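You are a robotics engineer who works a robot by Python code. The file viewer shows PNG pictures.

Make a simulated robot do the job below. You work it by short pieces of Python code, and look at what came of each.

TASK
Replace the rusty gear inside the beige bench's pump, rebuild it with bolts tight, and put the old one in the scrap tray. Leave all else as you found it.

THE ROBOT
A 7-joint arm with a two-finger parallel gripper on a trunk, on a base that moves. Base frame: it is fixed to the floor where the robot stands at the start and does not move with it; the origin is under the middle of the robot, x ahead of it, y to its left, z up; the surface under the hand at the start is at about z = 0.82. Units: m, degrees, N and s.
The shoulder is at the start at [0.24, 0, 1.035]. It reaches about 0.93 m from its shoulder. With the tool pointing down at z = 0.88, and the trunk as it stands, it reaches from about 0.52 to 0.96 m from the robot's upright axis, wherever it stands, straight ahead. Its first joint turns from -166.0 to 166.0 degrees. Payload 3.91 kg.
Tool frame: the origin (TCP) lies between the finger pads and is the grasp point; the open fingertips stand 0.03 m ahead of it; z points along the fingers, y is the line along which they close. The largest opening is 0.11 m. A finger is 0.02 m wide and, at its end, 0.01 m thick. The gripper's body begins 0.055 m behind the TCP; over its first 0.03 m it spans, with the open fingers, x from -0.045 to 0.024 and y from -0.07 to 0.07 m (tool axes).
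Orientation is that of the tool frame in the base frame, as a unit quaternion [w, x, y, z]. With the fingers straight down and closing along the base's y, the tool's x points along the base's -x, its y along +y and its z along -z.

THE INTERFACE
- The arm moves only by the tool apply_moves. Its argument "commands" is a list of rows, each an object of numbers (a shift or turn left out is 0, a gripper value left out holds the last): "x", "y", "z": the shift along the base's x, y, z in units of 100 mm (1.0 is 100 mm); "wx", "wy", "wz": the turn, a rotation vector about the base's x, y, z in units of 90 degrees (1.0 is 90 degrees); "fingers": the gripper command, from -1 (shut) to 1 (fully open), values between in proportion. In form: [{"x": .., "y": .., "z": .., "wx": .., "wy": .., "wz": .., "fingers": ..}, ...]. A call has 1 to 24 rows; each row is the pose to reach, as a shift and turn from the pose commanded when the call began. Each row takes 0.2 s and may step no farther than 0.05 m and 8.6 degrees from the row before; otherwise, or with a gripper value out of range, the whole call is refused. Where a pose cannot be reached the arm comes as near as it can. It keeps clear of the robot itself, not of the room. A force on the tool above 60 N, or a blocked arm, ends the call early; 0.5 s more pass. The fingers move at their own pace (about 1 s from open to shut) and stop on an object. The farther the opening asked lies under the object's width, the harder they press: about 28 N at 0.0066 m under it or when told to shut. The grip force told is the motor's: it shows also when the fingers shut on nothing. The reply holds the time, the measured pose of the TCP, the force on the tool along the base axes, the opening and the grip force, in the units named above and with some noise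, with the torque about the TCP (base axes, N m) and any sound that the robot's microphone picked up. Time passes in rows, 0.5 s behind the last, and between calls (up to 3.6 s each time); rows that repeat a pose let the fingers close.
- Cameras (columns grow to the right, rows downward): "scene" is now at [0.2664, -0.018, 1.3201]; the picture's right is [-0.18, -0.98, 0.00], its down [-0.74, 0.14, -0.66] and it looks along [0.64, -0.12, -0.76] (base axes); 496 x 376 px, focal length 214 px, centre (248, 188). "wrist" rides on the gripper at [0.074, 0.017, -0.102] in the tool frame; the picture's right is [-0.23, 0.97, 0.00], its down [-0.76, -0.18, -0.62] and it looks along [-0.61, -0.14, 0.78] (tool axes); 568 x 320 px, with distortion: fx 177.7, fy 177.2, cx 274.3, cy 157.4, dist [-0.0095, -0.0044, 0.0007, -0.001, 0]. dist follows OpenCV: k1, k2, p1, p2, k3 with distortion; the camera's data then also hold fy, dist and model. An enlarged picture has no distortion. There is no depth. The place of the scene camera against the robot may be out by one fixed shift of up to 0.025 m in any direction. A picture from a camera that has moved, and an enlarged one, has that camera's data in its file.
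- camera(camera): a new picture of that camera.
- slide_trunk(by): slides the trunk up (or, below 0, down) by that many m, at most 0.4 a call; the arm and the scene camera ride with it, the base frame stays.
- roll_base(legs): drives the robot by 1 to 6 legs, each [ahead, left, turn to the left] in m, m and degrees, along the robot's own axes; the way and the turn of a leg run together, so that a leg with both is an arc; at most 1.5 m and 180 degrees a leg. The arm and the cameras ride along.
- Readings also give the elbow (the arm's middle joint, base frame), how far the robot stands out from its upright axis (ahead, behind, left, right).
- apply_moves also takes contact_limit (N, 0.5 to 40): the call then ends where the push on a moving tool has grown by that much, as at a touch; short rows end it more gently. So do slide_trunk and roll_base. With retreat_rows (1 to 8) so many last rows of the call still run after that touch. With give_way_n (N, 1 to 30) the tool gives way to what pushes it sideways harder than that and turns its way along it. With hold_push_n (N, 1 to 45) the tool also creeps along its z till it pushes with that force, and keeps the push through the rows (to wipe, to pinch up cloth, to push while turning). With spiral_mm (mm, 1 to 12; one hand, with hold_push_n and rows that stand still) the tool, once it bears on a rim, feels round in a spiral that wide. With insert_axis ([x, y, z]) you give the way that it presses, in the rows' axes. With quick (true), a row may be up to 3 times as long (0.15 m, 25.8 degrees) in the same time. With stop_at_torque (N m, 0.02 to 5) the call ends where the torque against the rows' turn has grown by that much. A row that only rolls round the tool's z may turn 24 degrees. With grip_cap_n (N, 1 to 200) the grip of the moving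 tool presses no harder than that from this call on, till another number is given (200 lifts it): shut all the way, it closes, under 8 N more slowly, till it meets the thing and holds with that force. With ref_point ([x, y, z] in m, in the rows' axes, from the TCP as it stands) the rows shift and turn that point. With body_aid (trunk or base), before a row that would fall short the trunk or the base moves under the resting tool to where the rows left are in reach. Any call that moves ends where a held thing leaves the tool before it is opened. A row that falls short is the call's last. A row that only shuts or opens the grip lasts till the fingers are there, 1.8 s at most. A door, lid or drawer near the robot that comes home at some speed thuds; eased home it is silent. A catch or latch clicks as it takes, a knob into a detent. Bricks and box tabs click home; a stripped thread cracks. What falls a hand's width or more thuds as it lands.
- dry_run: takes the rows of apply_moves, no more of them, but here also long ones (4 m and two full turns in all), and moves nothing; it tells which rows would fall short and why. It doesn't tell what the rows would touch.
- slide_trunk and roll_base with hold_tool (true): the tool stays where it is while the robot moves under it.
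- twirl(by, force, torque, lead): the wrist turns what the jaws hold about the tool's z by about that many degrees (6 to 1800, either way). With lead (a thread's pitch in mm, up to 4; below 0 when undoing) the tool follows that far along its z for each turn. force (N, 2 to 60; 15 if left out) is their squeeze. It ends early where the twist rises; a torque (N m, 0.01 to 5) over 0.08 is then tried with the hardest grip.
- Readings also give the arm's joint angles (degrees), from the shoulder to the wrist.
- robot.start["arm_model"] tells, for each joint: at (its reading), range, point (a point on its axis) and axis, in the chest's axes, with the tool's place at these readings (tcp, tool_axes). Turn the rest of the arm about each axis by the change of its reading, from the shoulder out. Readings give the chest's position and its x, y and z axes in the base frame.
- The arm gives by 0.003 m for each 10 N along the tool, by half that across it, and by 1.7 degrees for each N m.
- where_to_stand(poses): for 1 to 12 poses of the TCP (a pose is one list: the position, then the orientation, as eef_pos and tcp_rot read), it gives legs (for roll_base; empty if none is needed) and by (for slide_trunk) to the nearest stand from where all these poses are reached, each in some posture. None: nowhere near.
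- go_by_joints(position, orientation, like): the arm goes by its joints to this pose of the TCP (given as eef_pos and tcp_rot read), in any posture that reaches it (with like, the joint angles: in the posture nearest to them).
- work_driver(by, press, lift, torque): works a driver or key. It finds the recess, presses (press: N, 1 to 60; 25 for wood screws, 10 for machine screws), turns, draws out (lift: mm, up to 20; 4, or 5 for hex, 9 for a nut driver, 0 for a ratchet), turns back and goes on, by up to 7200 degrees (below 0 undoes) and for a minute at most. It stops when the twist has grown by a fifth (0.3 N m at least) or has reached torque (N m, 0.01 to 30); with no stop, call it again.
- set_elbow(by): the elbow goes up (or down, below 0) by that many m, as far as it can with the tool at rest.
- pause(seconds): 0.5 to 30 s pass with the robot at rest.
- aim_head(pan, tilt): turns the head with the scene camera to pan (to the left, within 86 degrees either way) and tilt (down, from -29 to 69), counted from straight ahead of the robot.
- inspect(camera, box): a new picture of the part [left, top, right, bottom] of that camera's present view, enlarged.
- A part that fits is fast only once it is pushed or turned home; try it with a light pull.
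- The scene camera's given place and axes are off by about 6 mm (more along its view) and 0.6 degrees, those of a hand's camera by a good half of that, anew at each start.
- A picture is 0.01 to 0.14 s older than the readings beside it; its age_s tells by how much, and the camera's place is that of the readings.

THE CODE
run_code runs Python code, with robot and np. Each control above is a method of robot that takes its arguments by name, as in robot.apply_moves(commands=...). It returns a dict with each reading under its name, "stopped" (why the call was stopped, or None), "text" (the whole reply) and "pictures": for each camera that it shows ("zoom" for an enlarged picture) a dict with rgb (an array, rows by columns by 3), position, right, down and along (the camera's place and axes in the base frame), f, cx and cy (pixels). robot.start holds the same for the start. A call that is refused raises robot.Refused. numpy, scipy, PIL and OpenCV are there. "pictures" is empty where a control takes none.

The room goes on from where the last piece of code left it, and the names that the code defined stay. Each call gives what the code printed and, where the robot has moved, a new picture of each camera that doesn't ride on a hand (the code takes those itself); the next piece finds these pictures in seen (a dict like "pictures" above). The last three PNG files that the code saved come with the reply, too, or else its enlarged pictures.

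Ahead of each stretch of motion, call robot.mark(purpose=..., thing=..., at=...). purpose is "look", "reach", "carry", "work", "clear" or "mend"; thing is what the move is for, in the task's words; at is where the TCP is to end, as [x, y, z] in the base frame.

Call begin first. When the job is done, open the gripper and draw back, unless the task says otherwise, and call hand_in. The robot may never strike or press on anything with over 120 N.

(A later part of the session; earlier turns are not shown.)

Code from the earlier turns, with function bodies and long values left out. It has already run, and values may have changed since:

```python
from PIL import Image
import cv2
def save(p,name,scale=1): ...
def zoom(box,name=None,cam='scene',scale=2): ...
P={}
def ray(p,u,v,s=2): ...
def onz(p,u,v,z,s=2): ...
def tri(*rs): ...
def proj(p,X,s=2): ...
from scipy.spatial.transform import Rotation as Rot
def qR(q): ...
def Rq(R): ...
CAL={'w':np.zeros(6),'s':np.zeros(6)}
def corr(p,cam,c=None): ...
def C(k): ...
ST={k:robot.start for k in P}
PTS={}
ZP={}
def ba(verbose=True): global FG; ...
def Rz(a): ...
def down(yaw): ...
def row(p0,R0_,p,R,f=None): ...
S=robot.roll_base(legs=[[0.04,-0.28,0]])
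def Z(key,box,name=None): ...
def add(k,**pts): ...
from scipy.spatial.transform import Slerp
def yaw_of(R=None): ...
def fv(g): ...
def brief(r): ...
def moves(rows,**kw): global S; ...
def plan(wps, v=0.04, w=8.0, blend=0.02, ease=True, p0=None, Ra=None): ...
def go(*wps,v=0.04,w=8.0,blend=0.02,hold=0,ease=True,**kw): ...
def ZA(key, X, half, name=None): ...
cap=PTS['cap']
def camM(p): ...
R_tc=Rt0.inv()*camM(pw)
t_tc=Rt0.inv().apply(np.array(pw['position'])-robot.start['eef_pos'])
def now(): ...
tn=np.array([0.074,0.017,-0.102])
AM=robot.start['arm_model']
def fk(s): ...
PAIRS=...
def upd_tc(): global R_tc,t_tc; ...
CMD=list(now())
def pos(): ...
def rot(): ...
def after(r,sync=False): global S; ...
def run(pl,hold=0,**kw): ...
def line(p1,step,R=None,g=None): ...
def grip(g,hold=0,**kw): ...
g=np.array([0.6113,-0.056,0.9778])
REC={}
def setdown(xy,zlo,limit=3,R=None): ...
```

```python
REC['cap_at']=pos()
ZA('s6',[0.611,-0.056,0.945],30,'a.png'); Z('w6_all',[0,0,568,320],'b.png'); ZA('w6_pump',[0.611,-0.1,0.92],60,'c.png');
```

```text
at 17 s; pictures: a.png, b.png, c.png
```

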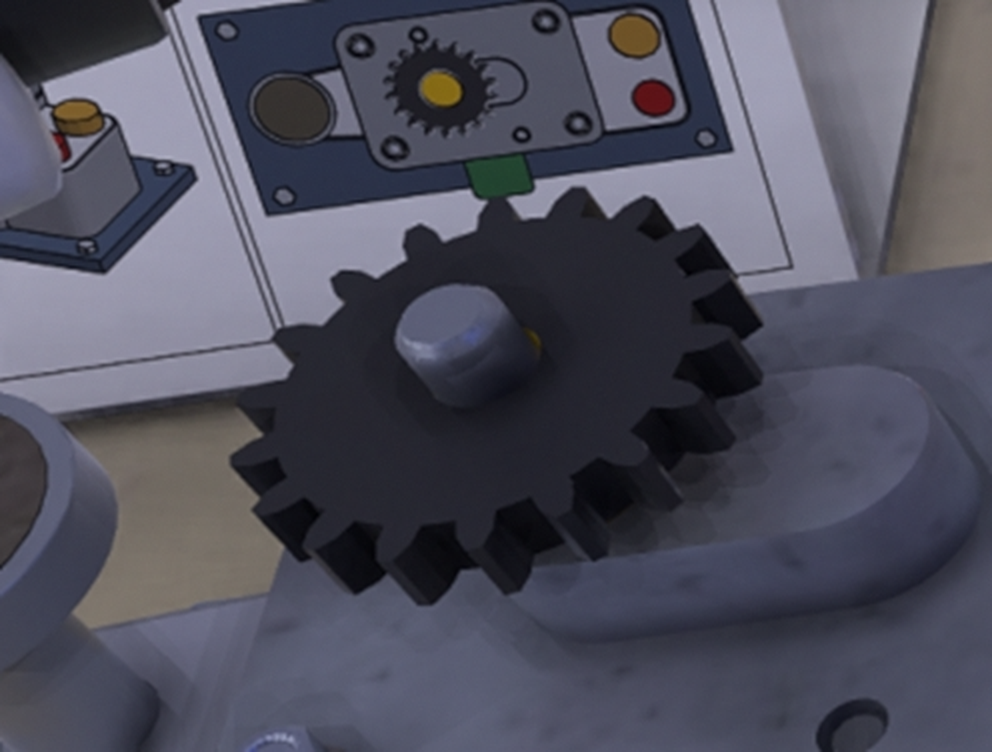

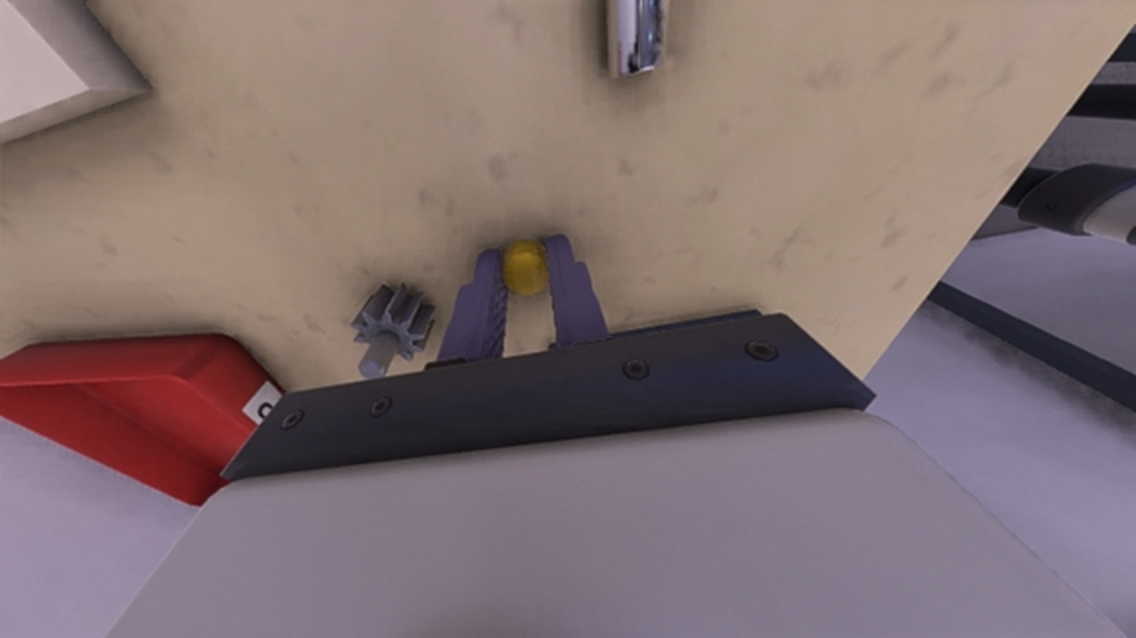

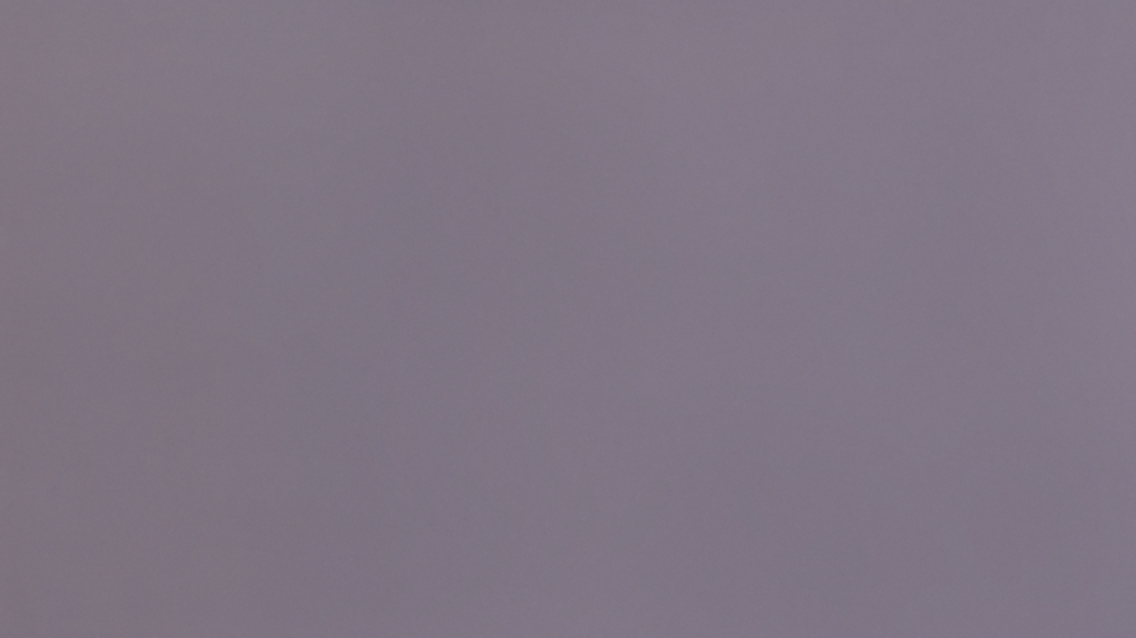

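```python
Z('w6_sock',[272,0,367,54],'a.png'); Z('w6_gear',[150,135,245,190],'b.png')
robot.mark(purpose='reach',thing='sprocket on the pump shaft',at=[0.6118,-0.056,0.968])
grip(0.034)
go(([0.67,-0.255,0.90],None,0.034),([0.66,-0.23,0.99],None,0.074),([0.6118,-0.075,1.02],),([0.6118,-0.056,1.0],),blend=0.04)
ZA('w7',[0.6118,-0.056,0.95],48,'c.png');
```

```text
t 18.2 p [ 0.6696 -0.2536  0.8506] err [0.1 0.  0. ] yaw 89.9 tilt [-0.1  0.2] F [-0.3, -0.3, 0.2] T [-0.01, 0.03, -0.01] gap 0.0343 0.0 J [-65.7, 101.3, 92.3, 125.8, 82.2, 81.9, 30.9]
   > mean force: [0.22, 0.05, -0.01]
   > joints allow a turn about the tool's z of: [140.0, -210.0]
t 20.7 p [ 0.6123 -0.0574  1.0004] err [ 0.5 -1.4  0.4] yaw 89.8 tilt [0.1 0. ] F [0.5, -0.8, 0.0] T [0.02, -0.02, 0.0] gap 0.0741 0.0 J [-95.4, 104.9, 71.6, 118.2, 68.1, 98.5, 63.4]
   > joints allow a turn about the tool's z of: [110.0, -40.0]
at 21 s; pictures: scene, a.png, b.png, c.png
```

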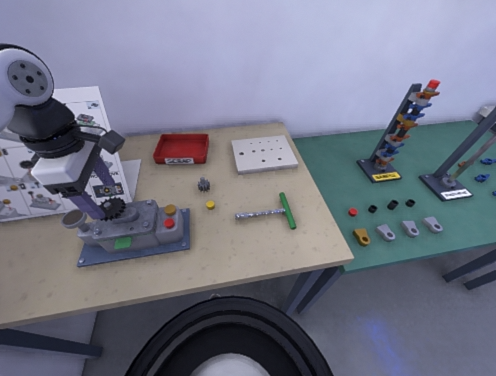

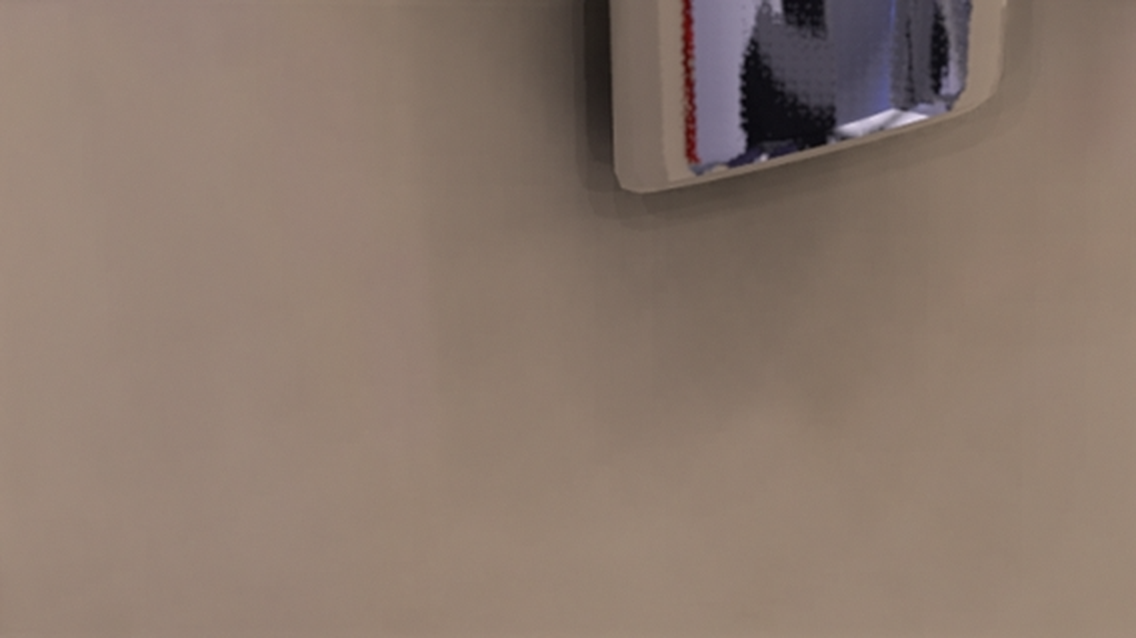

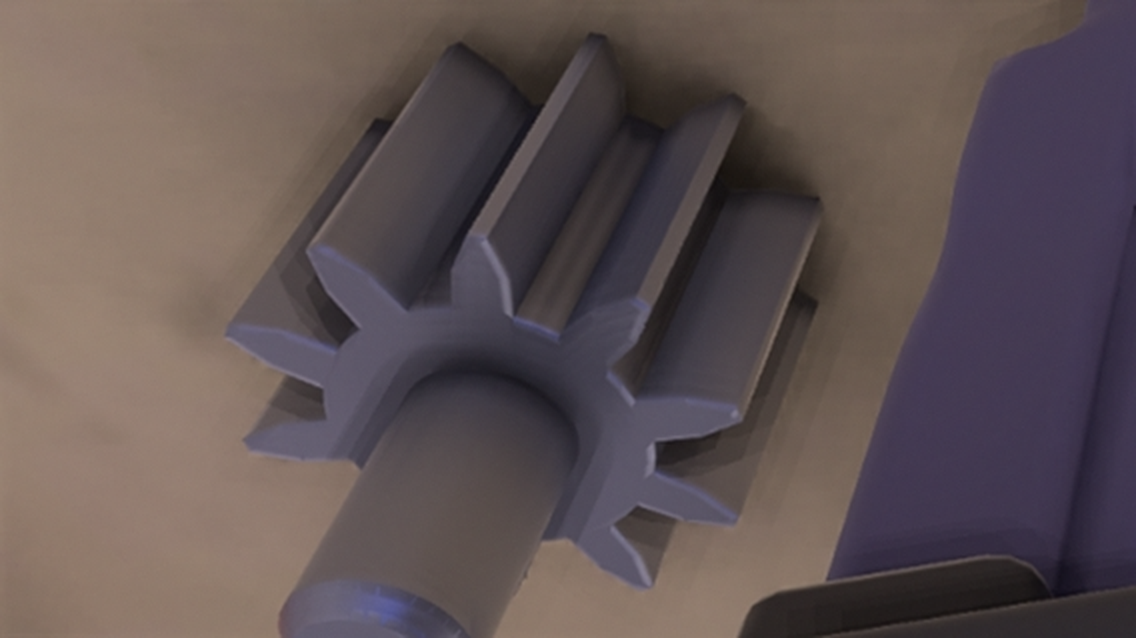

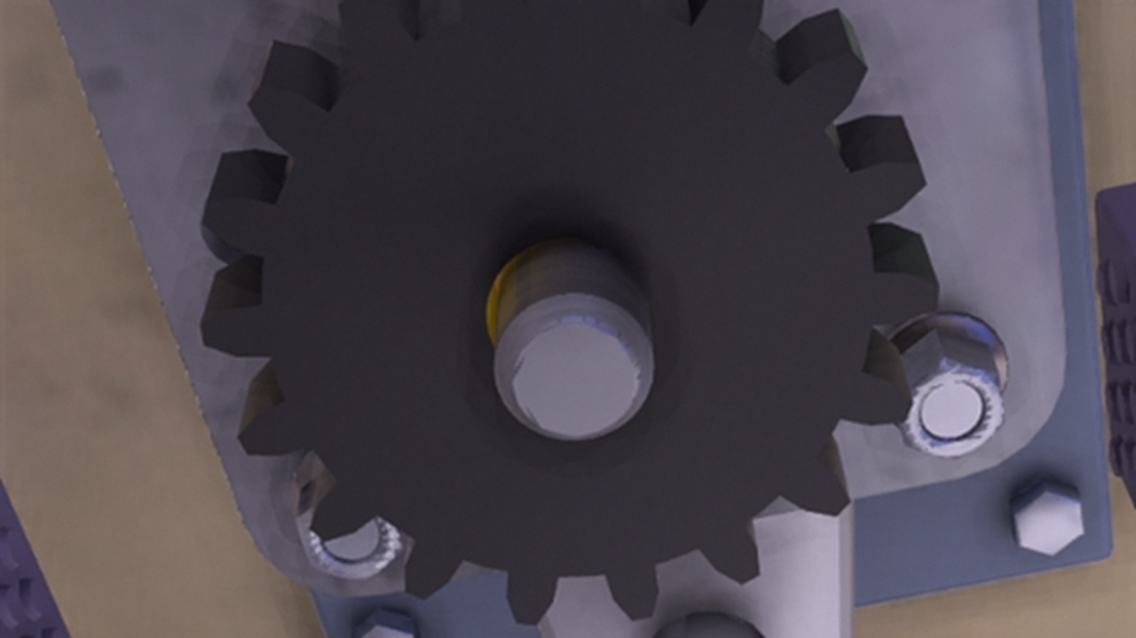

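```python
add('w7',shaft=(576,380),bNL=(953,410)); add('s6',shaft=(447,318))
PTS_old=dict(PTS); ba(False); print({k:PTS[k] for k in('shaft','cap','bNL','bNR','bFL','bFR')},CAL)
sh=PTS['shaft']; g=np.array([0.6118,-0.056,0.9665])
go((g,),v=0.02)
grip(0,hold=1)
REC['spr_from']=now()[0]
robot.mark(purpose='work',thing='sprocket: lift off the shaft',at=[0.6118,-0.056,0.995])
run(line(g+[0,0,0.028],0.004),contact_limit=14)
ZA('w8',sh,70,'a.png'); ZA('s8',[0.611,-0.056,0.94],42,'b.png');
```

```text
{'shaft': array([ 0.6116, -0.0554,  0.9571]), 'cap': array([ 0.6116, -0.0558,  0.9608]), 'bNL': array([ 0.5804, -0.0216,  0.9127]), 'bNR': array([ 0.5806, -0.1197,  0.9126]), 'bFL': array([ 0.6436, -0.0217,  0.911 ]), 'bFR': array([ 0.6423, -0.12  ,  0.9128])} {'w': array([-0.0014,  0.0037,  0.0057, -0.0022,  0.004 ,  0.0032]), 's': array([-0.0056,  0.0058, -0.0115,  0.0069,  0.009 , -0.0057])}
t 21.7 p [ 0.6117 -0.0574  0.9662] err [-0.1 -1.4 -0.3] yaw 89.9 tilt [0.  0.1] F [-0.5, 0.4, 0.1] T [0.02, -0.03, 0.02] gap 0.0741 0.1 J [-95.9, 103.2, 75.4, 120.5, 71.3, 95.4, 63.0]
   > joints allow a turn about the tool's z of: [110.0, -60.0]
t 23.1 p [ 0.6115 -0.0576  0.9665] err [-0.3 -1.6  0. ] yaw 89.9 tilt [0.  0.1] F [-0.8, -0.1, -0.3] T [0.0, -0.03, -0.03] gap 0.0562 28.2 J [-95.9, 103.2, 75.4, 120.5, 71.3, 95.4, 63.0]
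   > mean force: [-0.07, -0.08, 0.01]
   > joints allow a turn about the tool's z of: [110.0, -60.0]
t 25.1 p [ 0.6138 -0.0563  0.9938] err [ 2.  -0.3 -0.7] yaw 89.9 tilt [0.1 0. ] F [0.6, -0.8, -1.3] T [-0.01, -0.01, 0.01] gap 0.0562 27.8 J [-95.5, 105.1, 72.4, 118.4, 68.4, 97.6, 63.6]
   > joints allow a turn about the tool's z of: [110.0, -50.0]
at 25 s; pictures: scene, a.png, b.png
```

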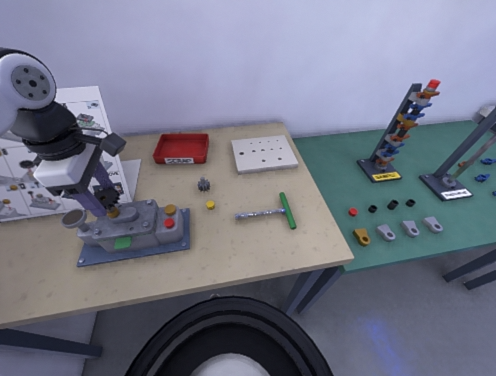

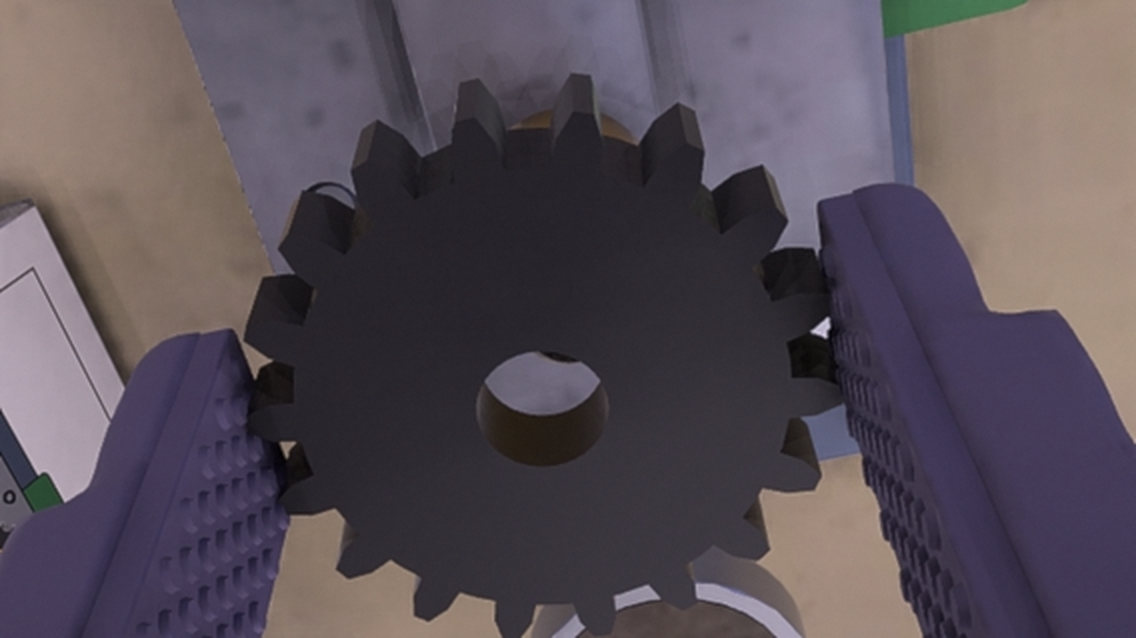

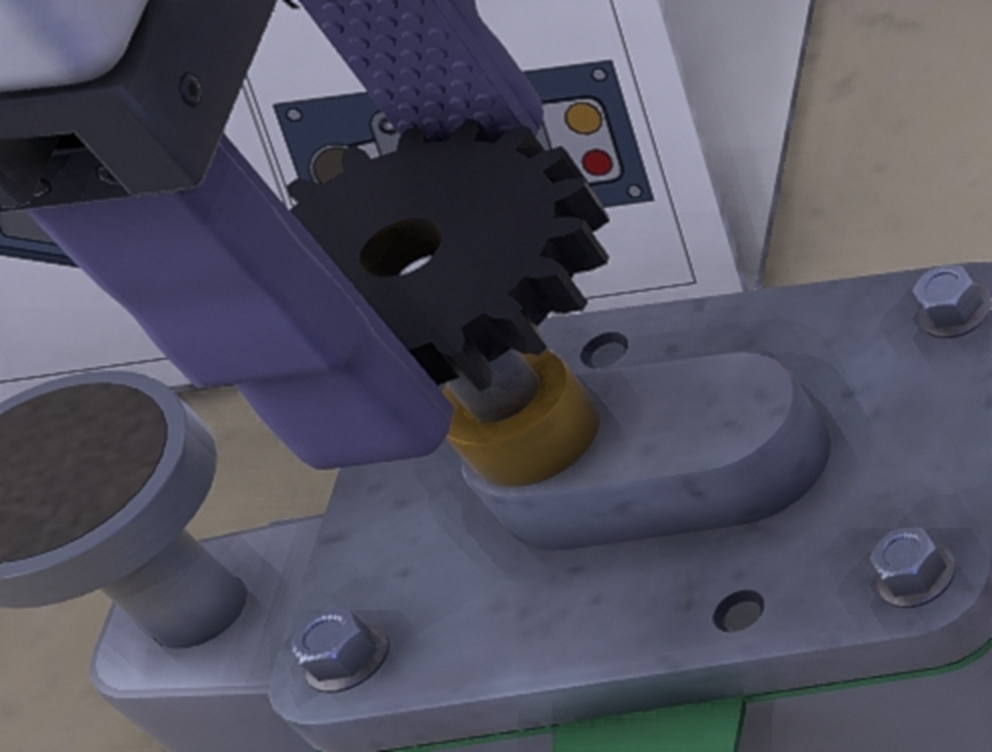

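```python
robot.mark(purpose='carry',thing='sprocket: set aside on the bench',at=[0.575,-0.26,0.85])
go(([0.6118,-0.056,1.005],),([0.578,-0.25,0.97],),([0.575,-0.26,0.858],),blend=0.04)
setdown([0.575,-0.26],0.844)
REC['spr_at']=pos()
robot.mark(purpose='reach',thing='brass spacer on the pump shaft',at=[0.6116,-0.0556,0.955])
grip(0.068)
go(([0.575,-0.26,0.90],None,0.068),([0.58,-0.235,0.99],None,0.036),([0.6116,-0.075,1.02],),([0.6116,-0.0556,0.995],),blend=0.04)
ZA('w9',[0.6116,-0.07,0.93],75,'a.png'); ZA('s9',[0.611,-0.056,0.94],42,'b.png');
```

```text
t 27.5 p [ 0.5753 -0.2588  0.8577] err [ 0.3  1.2 -0.3] yaw 89.9 tilt [0.1 0.1] F [0.9, 0.5, -0.8] T [-0.03, 0.02, -0.05] gap 0.0562 28.1 J [-74.7, 103.8, 88.8, 142.9, 80.7, 79.8, 22.7]
   > joints allow a turn about the tool's z of: [150.0, -150.0]
t 29.7 p [ 0.5762 -0.261   0.851 ] err [0. 0. 0.] yaw 89.8 tilt [0.3 0.1] F [0.9, 0.2, 0.6] T [-0.02, -0.07, 0.01] gap 0.0562 28.7 J [-74.3, 103.5, 90.2, 143.0, 82.2, 79.2, 22.2]
   > joints allow a turn about the tool's z of: [150.0, -180.0]
   > stopped in row 8: the force on the tool changed by as much as was asked; the commanded pose now lies on the row's line, as far along as the tool got
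t 30.2 p [ 0.5761 -0.261   0.851 ] err [-0.1 -0.  -0. ] yaw 89.8 tilt [0.3 0.1] F [0.8, -1.4, -0.7] T [0.0, 0.02, 0.0] gap 0.0686 0.0 J [-74.3, 103.4, 90.2, 143.0, 82.2, 79.2, 22.2]
   > mean force: [0.1, -0.08, -0.03]
   > joints allow a turn about the tool's z of: [150.0, -180.0]
t 32.7 p [ 0.6098 -0.0554  0.9943] err [-1.8  0.2 -0.7] yaw 89.9 tilt [0.2 0. ] F [0.0, 0.3, 0.3] T [0.02, 0.0, 0.0] gap 0.0365 0.1 J [-96.0, 104.4, 71.9, 118.7, 68.7, 98.2, 63.6]
   > joints allow a turn about the tool's z of: [110.0, -50.0]
at 33 s; pictures: scene, a.png, b.png
```

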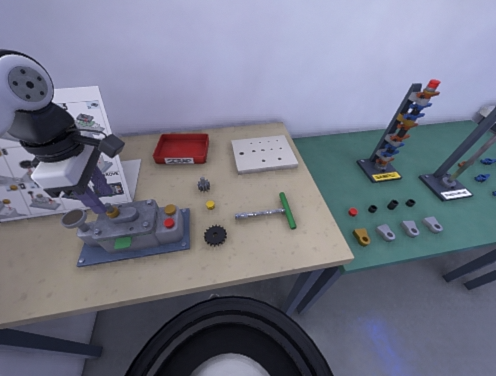

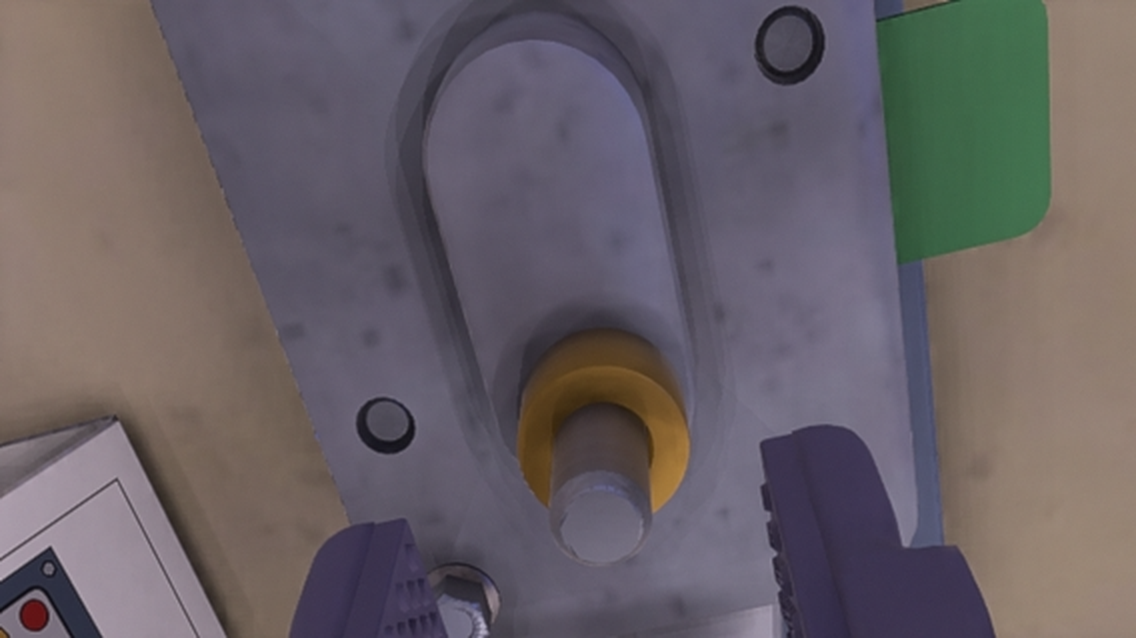

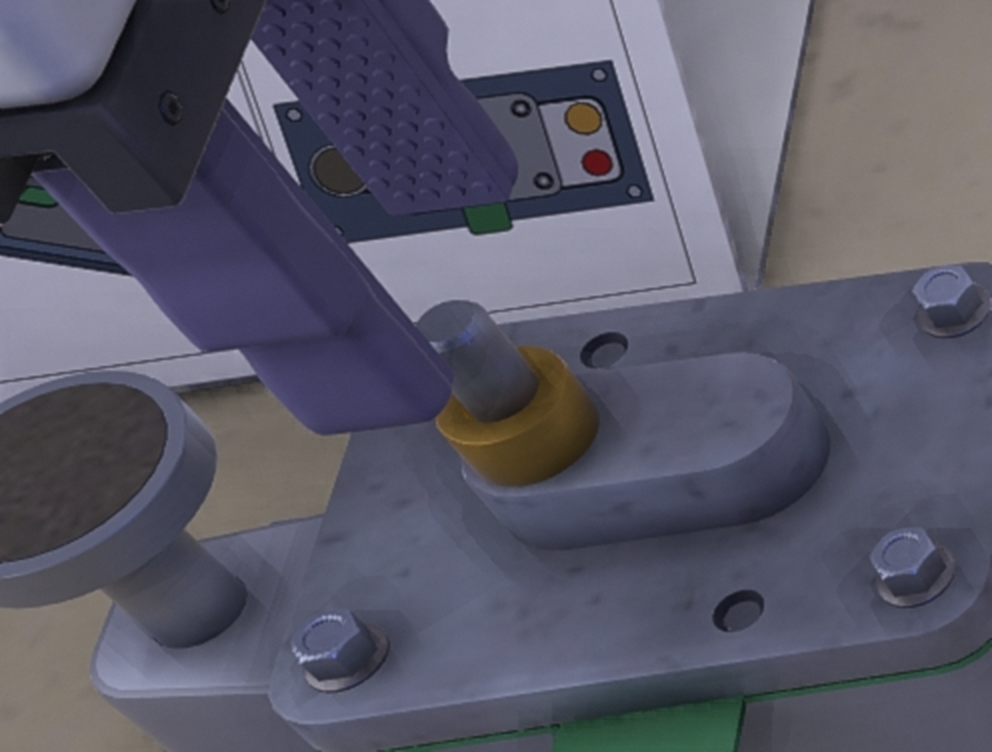

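```python
add('w9',shaft=(603,524),dowelhole=(790,45),dowel2=(386,425)); add('s9',shaft=(450,322),dowel2=(604,349),dowelhole=(739,610),bNL=(322,634),bNR=(903,548),bFR=(942,285))
ba(False); print({k:PTS[k] for k in('shaft','dowel2','dowelhole','bNL','bNR','bFL','bFR')})
def ring(im,p,c,r,col=(0,255,0),n=72):
    for a in np.linspace(0,2*np.pi,n,endpoint=False):
        u,v=proj(p,np.array(c)+[r*np.cos(a),r*np.sin(a),0]); cv2.circle(im,(int(round(u)),int(round(v))),1,col,-1)
def big(k): return cv2.resize(np.asarray(P[k]['rgb']).astype('uint8'),None,fx=2,fy=2,interpolation=cv2.INTER_CUBIC)
sh=PTS['shaft']
for k,nm in(('w9','a.png'),('s9','b.png')):
    im=big(k); p=C(k)
    ring(im,p,[sh[0],sh[1],0.937],0.011); ring(im,p,[sh[0],sh[1],0.923],0.011,(255,0,0)); ring(im,p,[sh[0],sh[1]-0.030,0.923],0.013,(0,255,255)); ring(im,p,[sh[0],sh[1]-0.030,0.905],0.013,(255,255,0)); ring(im,p,[sh[0],sh[1],0.937],0.006)
    Image.fromarray(im).save(nm)
```

```text
{'shaft': array([ 0.6111, -0.0557,  0.957 ]), 'dowel2': array([ 0.6438, -0.0536,  0.9054]), 'dowelhole': array([ 0.5784, -0.0888,  0.9044]), 'bNL': array([ 0.5804, -0.0216,  0.9126]), 'bNR': array([ 0.5806, -0.1197,  0.9125]), 'bFL': array([ 0.6436, -0.0217,  0.9108]), 'bFR': array([ 0.6423, -0.12  ,  0.9126])}
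at 33 s; pictures: a.png, b.png
```

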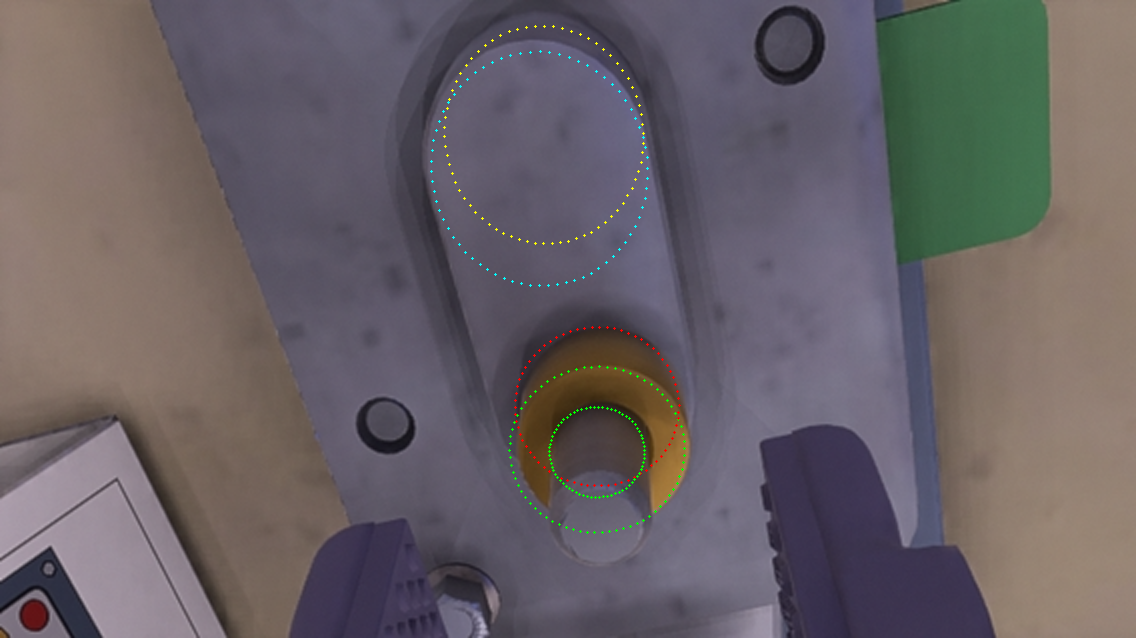

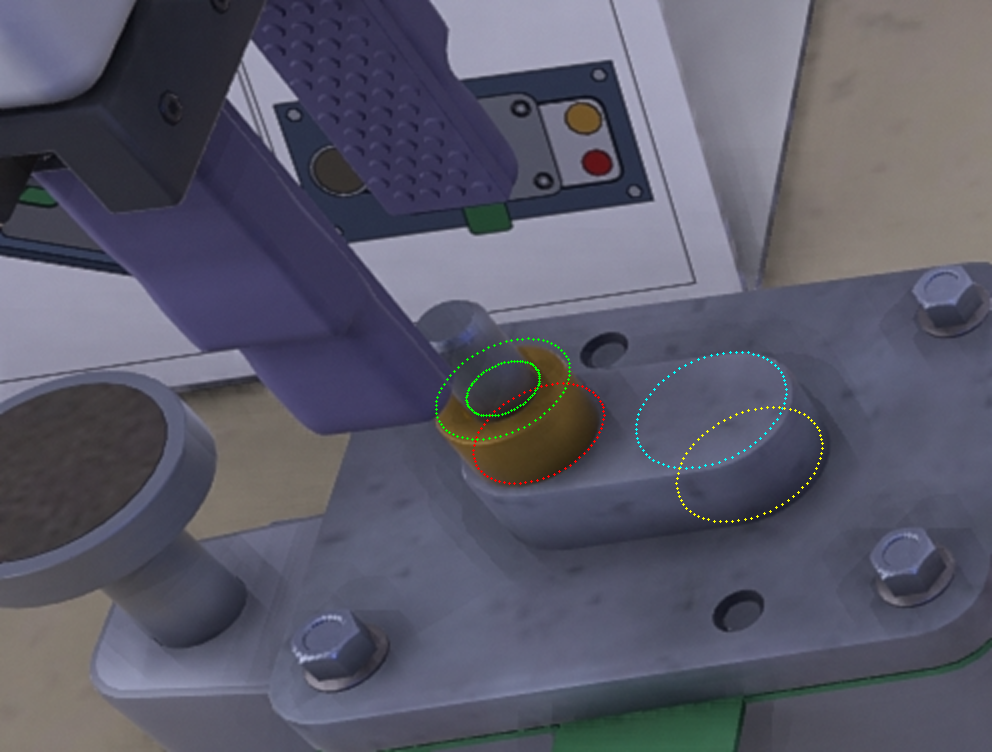

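```python
def run(pl,hold=0,**kw):
    pl=list(pl)+[pl[-1]]*hold
    while pl:
        ch,pl=pl[:24],pl[24:]; p0,Ra=pos(),rot()
        r=robot.apply_moves(commands=[row(p0,Ra,p,R,f) for p,R,f in ch],**kw)
        CMD[:]=[np.array(ch[-1][0]),ch[-1][1]]
        if r['stopped'] and not any(k in kw for k in('hold_push_n','give_way_n')):
            pm,Rm=now(); best=None; pts=[(p0,Ra)]+[(c[0],c[1]) for c in ch]
            for (a,A),(b,B) in zip(pts[:-1],pts[1:]):
                sl=Slerp([0,1],Rot.concatenate([A,B]))
                for t in np.linspace(0,1,21):
                    q=a+(b-a)*t; Q=sl(t); e=np.linalg.norm(q-pm)+0.1*(Q*Rm.inv()).magnitude()
                    if best is None or e<best[0]: best=(e,q,Q)
            CMD[:]=best[1:]
        after(r,sync=any(k in kw for k in('hold_push_n','give_way_n')))
        if r['stopped']: break
    return r
CMD[0]=CMD[0]+[-0.0007,0.0,0]
g=np.array([0.6112,-0.0558,0.9555])
go((g,down(90)),v=0.02)
grip(0,hold=1)
REC['spc_from']=now()[0]
robot.mark(purpose='work',thing='spacer: lift off the shaft',at=[0.6112,-0.0558,0.995])
r=run(line(g+[0,0,0.04],0.005),contact_limit=12)
ZA('w10',sh,60,'a.png')
if not r['stopped'] and r['finger_gap']>0.015:
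    robot.mark(purpose='carry',thing='spacer: set aside on the bench',at=[0.71,-0.32,0.853])
    go(([0.6112,-0.0558,1.01],),([0.70,-0.30,0.96],),([0.71,-0.32,0.86],),blend=0.04)
    setdown([0.71,-0.32],0.846)
    REC['spc_at']=now()[0]
    Z('w11_all',[0,0,568,320],'b.png')
```

```text
t 33.9 p [ 0.611  -0.0569  0.9535] err [-0.2 -1.1 -2. ] yaw 89.9 tilt [0.3 0. ] F [-0.3, 0.2, 0.6] T [-0.04, 0.02, 0.0] gap 0.0365 0.1 J [-96.0, 101.6, 76.3, 121.5, 73.1, 95.2, 62.5]
   > joints allow a turn about the tool's z of: [110.0, -80.0]
t 34.9 p [ 0.6106 -0.0563  0.9562] err [-0.6 -0.5  0.7] yaw 89.9 tilt [-0.3  0.1] F [-0.3, 0.4, 0.5] T [0.02, 0.03, 0.0] gap 0.0211 28.0 J [-95.7, 101.8, 76.4, 121.2, 72.8, 95.6, 62.5]
   > mean force: [-0.06, 0.02, 0.42]
   > joints allow a turn about the tool's z of: [110.0, -80.0]
t 36.9 p [ 0.6121 -0.0563  0.9945] err [ 0.9 -0.5 -1. ] yaw 89.8 tilt [-0.4  0.1] F [-0.1, -0.2, 0.0] T [0.05, 0.0, 0.01] gap 0.0211 27.9 J [-95.2, 104.5, 72.1, 118.2, 68.6, 98.6, 63.4]
   > joints allow a turn about the tool's z of: [110.0, -50.0]
t 39.5 p [ 0.7118 -0.3217  0.8585] err [ 1.8 -1.7 -1.5] yaw 90.0 tilt [-0.1 -0.2] F [-0.3, 0.9, -0.4] T [0.01, 0.03, 0.01] gap 0.0211 28.3 J [-52.5, 101.9, 92.9, 117.2, 80.5, 82.0, 26.3]
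   > joints allow a turn about the tool's z of: [140.0, -200.0]
t 41.6 p [ 0.7108 -0.321   0.8526] err [ 0.8 -1.  -0. ] yaw 90.0 tilt [-0.1 -0.2] F [-0.6, 0.3, -0.3] T [0.01, 0.02, 0.01] gap 0.0211 28.0 J [-52.6, 101.6, 93.5, 117.6, 81.1, 81.6, 26.2]
   > joints allow a turn about the tool's z of: [140.0, -200.0]
   > stopped in row 8: the force on the tool changed by as much as was asked; the commanded pose now lies on the row's line, as far along as the tool got
at 42 s; pictures: scene, a.png, b.png
```

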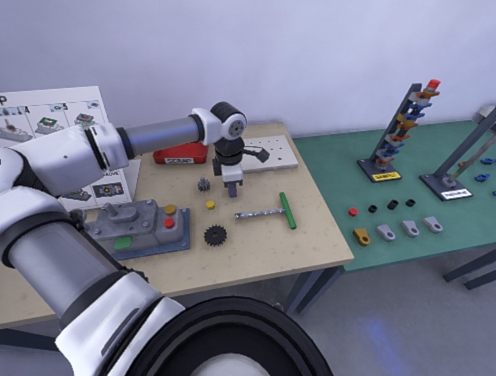

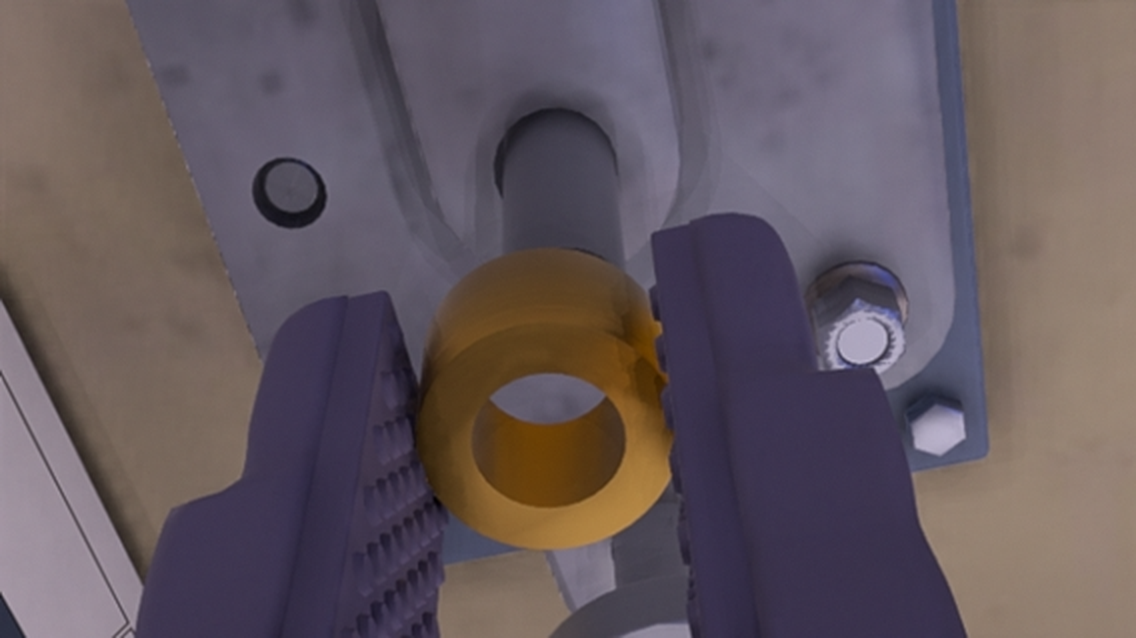

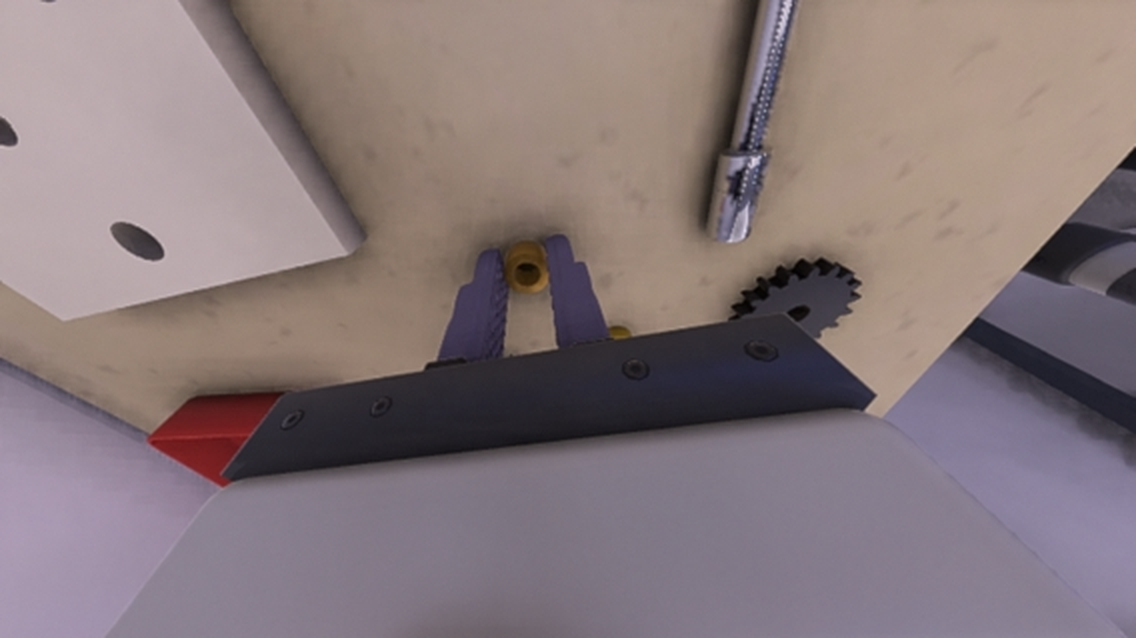

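```python
Z('w11_big',[25,95,120,149],'a.png'); Z('w11_sock',[320,60,430,128],'b.png'); Z('w11_c',[125,90,220,144],'c.png');
```

```text
at 42 s; pictures: a.png, b.png, c.png
```

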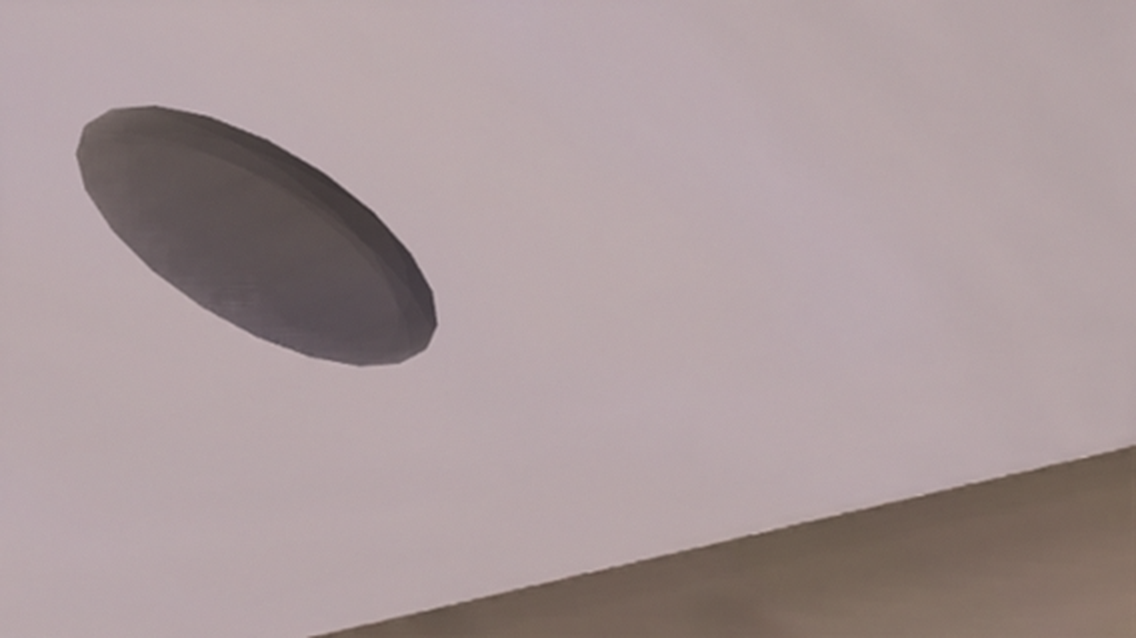

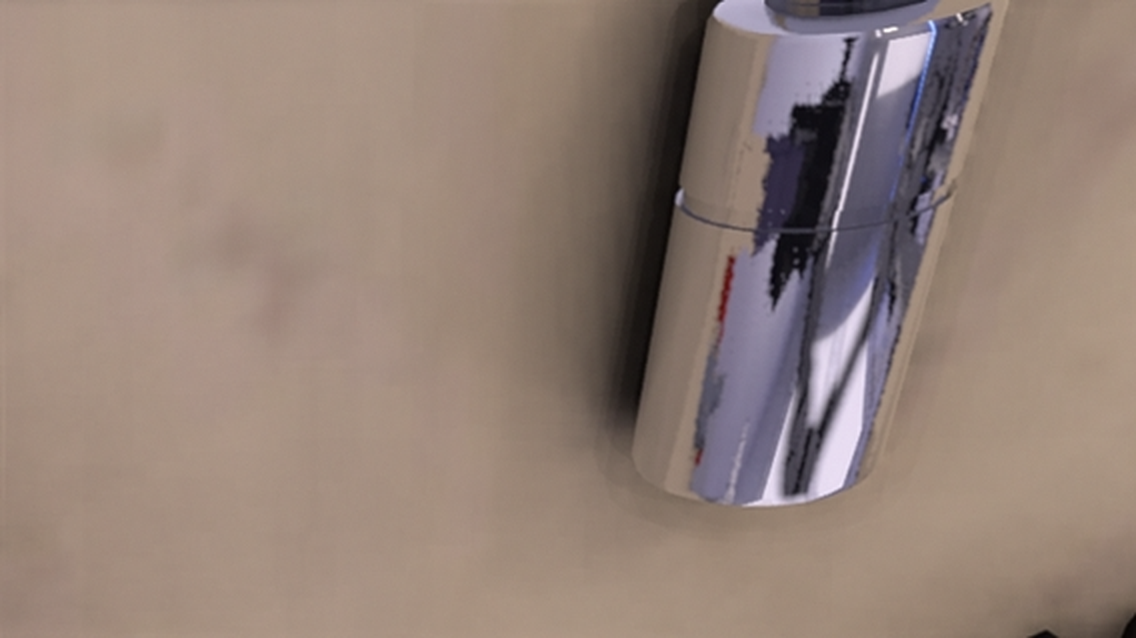

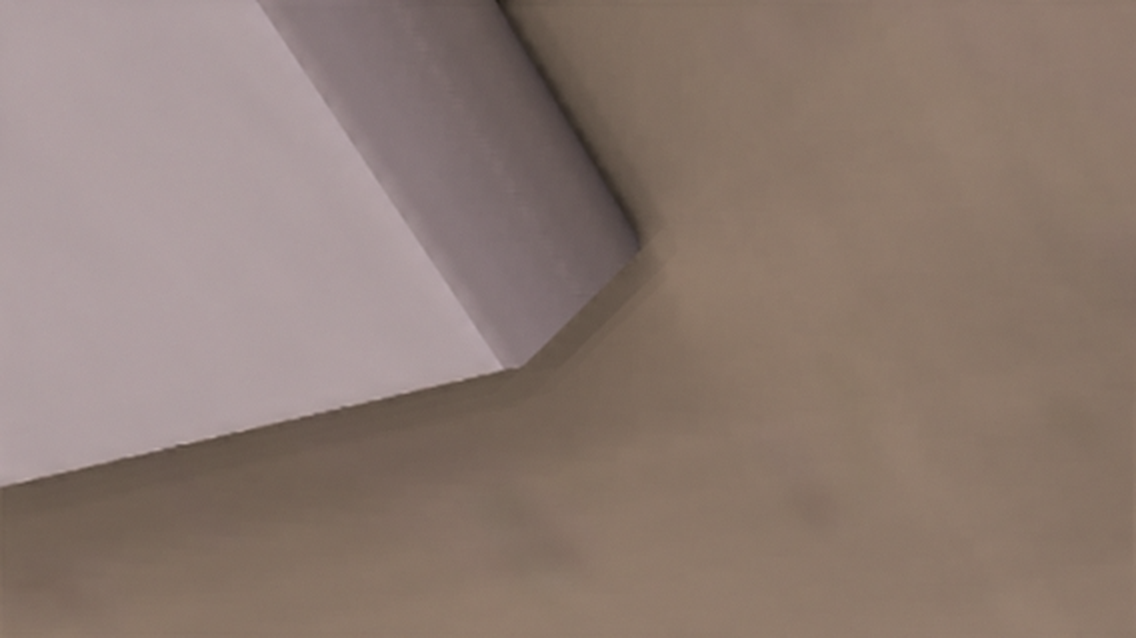

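```python
add('w11_c',c4=(507,369),cb=(643,248))
rim=[(76,153),(84,123),(112,109),(156,105),(208,118),(270,141),(330,175),(373,210),(409,252),(432,290),(437,325),(427,350),(400,363),(361,366),(308,356),(257,337),(202,306),(152,268),(112,228),(86,190)]
def fitc(pts):
    pts=np.array(pts); A=np.c_[2*pts[:,:2],np.ones(len(pts))]; s=np.linalg.lstsq(A,(pts[:,:2]**2).sum(1),rcond=None)[0]
    return s[:2],np.sqrt(s[2]+s[:2]@s[:2])
c,r_=fitc([onz(C('w11_big'),u,v,0.839) for u,v in rim]); uv=proj(C('w11_big'),[*c,0.839]); add('w11_big',big=tuple(uv))
ZP['cb']=(0.820,0.0005)
ba()
for z in(PTS['big'][2],0.838): print(z,fitc([onz(C('w11_big'),u,v,z) for u,v in rim]))
# socket silhouette: cylinder along y lying on the bench
def sil(p,ul,ur,zc):
    (o,a),(o,b)=ray(p,*ul),ray(p,*ur); a=a[[0,2]]/np.linalg.norm(a[[0,2]]); b=b[[0,2]]/np.linalg.norm(b[[0,2]]); m=(a+b)/np.linalg.norm(a+b)
    t=(zc-o[2])/m[1]; return o[0]+t*m[0],2*t*np.sin(np.arccos(a@b)/2)
for zc in (0.828,0.8285):
    print(sil(C('w11_sock'),(672,220),(948,220),zc),sil(C('w11_sock'),(635,440),(888,440),zc),sil(C('w6_sock'),(611,50),(1004,50),zc))
```

```text
res s_wr hN [-1.9 -0.1]
 res w7 shaft [ 0.7 -2.9]
 res w9 shaft [-1.9  0.4]
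cost 31.139643380187323 w [-1.3951  3.0333  7.3828] [-0.0439  0.2479  0.167 ] s [ -4.7253   5.3303 -12.3473] [ 0.2462  0.4824 -0.3634] fg [-0.6243  1.0532  1.3116]
bFL [ 0.6435 -0.0216  0.9092] [0.6 0.4 1.4]
bFR [ 0.6424 -0.1198  0.9109] [0.4 0.3 1.1]
bNL [ 0.5804 -0.0215  0.9111] [0.3 0.4 1.1]
bNR [ 0.5807 -0.1196  0.9108] [0.3 0.3 1.1]
big [ 0.8616 -0.3742  0.8385] [1.  0.5 1.1]
brass [ 0.6274 -0.1627  0.8926] [0.5 0.4 1.2]
c1 [ 0.9405 -0.3496  0.8381] [1.8 0.7 1.7]
c2 [ 0.9387 -0.5477  0.839 ] [2.2 1.2 2. ]
c3 [ 0.7809 -0.5474  0.8387] [1.4 1.  1.7]
c4 [ 0.7827 -0.3492  0.8373] [0.7 0.5 1.1]
cap [ 0.6116 -0.0557  0.9591] [0.3 0.4 1.1]
cb [ 0.7818 -0.3491  0.8201] [0.6 0.5 0.5]
d1 [ 0.8652 -0.4802  0.8396] [1.7 0.9 1.7]
d2 [ 0.8648 -0.5121  0.8396] [1.8 1.  1.8]
dowel2 [ 0.6438 -0.0533  0.9038] [0.7 0.7 1.7]
dowelhole [ 0.5785 -0.0887  0.9027] [0.3 0.3 1.1]
h1 [ 0.9105 -0.4167  0.8393] [1.6 0.8 1.6]
h2 [ 0.9099 -0.4484  0.8399] [1.6 0.8 1.6]
h3 [ 0.91   -0.4804  0.8395] [1.9 0.9 1.8]
h4 [ 0.91   -0.5123  0.8394] [2.  1.  1.9]
hN [ 0.5587 -0.4585  0.8286] [0.8 0.8 1.5]
junction [ 0.6158 -0.4533  0.8323] [0.7 0.6 1.3]
m1 [ 0.8652 -0.4165  0.8398] [1.4 0.7 1.5]
m2 [ 0.8652 -0.4482  0.8396] [1.7 0.8 1.7]
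n1 [ 0.8127 -0.4384  0.8392] [1.4 0.7 1.6]
n2 [ 0.8121 -0.4931  0.8397] [1.5 0.8 1.6]
red [ 0.5896 -0.1627  0.892 ] [0.4 0.4 1.1]
shaft [ 0.6111 -0.0556  0.9555] [0.4 0.5 1.2]
sock [ 0.6215 -0.317   0.8247] [1.2 1.3 2.3]
0.8384877631075747 (array([ 0.8616, -0.3742]), np.float64(0.008520742701682798))
0.838 (array([ 0.8623, -0.3742]), np.float64(0.00855771598107956))
(np.float64(0.6212601772840567), np.float64(0.016674278133500205)) (np.float64(0.621446852228222), np.float64(0.01664157226051723)) (np.float64(0.6198837856225672), np.float64(0.016652381330004278))
(np.float64(0.621569287553488), np.float64(0.016606439196849145)) (np.float64(0.6217552030147173), np.float64(0.01657386638699656)) (np.float64(0.6200312982970599), np.float64(0.016583304685658815))
at 42 s; pictures: none, as the robot has not moved
```

```python
def seg(im,p,a,b,col=(255,0,0),n=40):
    for t in np.linspace(0,1,n):
        u,v=proj(p,np.array(a)*(1-t)+np.array(b)*t)
        if np.isfinite(u) and abs(u)<5000 and abs(v)<5000: cv2.circle(im,(int(round(u)),int(round(v))),1,col,-1)
def ring3(im,p,c,ax,r,col=(0,255,0),n=48):
    ax=np.array(ax)/np.linalg.norm(ax); e1=np.cross(ax,[0.3,0.5,0.8]); e1/=np.linalg.norm(e1); e2=np.cross(ax,e1)
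    for a in np.linspace(0,2*np.pi,n,endpoint=False):
        u,v=proj(p,np.array(c)+r*(np.cos(a)*e1+np.sin(a)*e2))
        if abs(u)<5000 and abs(v)<5000: cv2.circle(im,(int(round(u)),int(round(v))),1,col,-1)
M0=np.array([0.6212,-0.3150,0.8285]); H0=np.array([0.6168,-0.4590,0.827]); ax=(M0-H0)/np.linalg.norm(M0-H0); hx=np.cross(ax,[0,0,1]); hx/=np.linalg.norm(hx)
for k,nm in(('w2_wr','a.png'),('s2_wr','b.png'),('w11_sock','c.png')):
    im=big(k); p=C(k); seg(im,p,M0,H0); ring3(im,p,M0,ax,0.0083); ring3(im,p,M0-ax*0.032,ax,0.0083); ring3(im,p,M0-ax*0.07,ax,0.0045); ring3(im,p,H0+ax*0.006,ax,0.0045)
    for s_ in(-.059,0,.059): ring3(im,p,H0+hx*s_,hx,0.007,(255,255,0))
    Image.fromarray(im).save(nm)
def Rx(a): return Rot.from_euler('x',a,degrees=True)
def dry(wps):
    print(robot.dry_run(commands=[row(pos(),rot(),p,R) for p,R in wps])['text'])
for al in(40,30):
    Rg=Rx(al)*down(90); G=M0-ax*0.055; Tg=G-Rg.apply([0,0,0.03]); 
    Rp=Rz(30)*Rx(-90)*Rg; Tp=np.array([0.8616,-0.3742,0.8385+0.055])-Rp.apply([0,0,0.03])
    print(al,Tg,Rg.apply([0,0,1]),Tp,Rp.apply([0,0,1]))
    dry([(pos()+[0,0,0.04],rot()),(Tg+[0,0,0.04],Rg),(Tg,Rg),(Tg+[0,0,0.08],Rg),(Tp+[0,0,0.04],Rp),(Tp,Rp),(Tp-[0,0,0.015],Rp),(np.array([0.8616,-0.3742,1.04]),down(30)),(np.array([0.8616,-0.3742,0.98]),down(30))])
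```

```text
40 [ 0.6195 -0.3893  0.8509] [-0.      0.6428 -0.766 ] [ 0.8501 -0.3543  0.9128] [ 0.383  -0.6634 -0.6428]
every row is in reach
30 [ 0.6195 -0.385   0.8539] [ 0.     0.5   -0.866] [ 0.8486 -0.3517  0.9085] [ 0.433 -0.75  -0.5  ]
every row is in reach
at 42 s; pictures: scene, a.png, b.png, c.png
```

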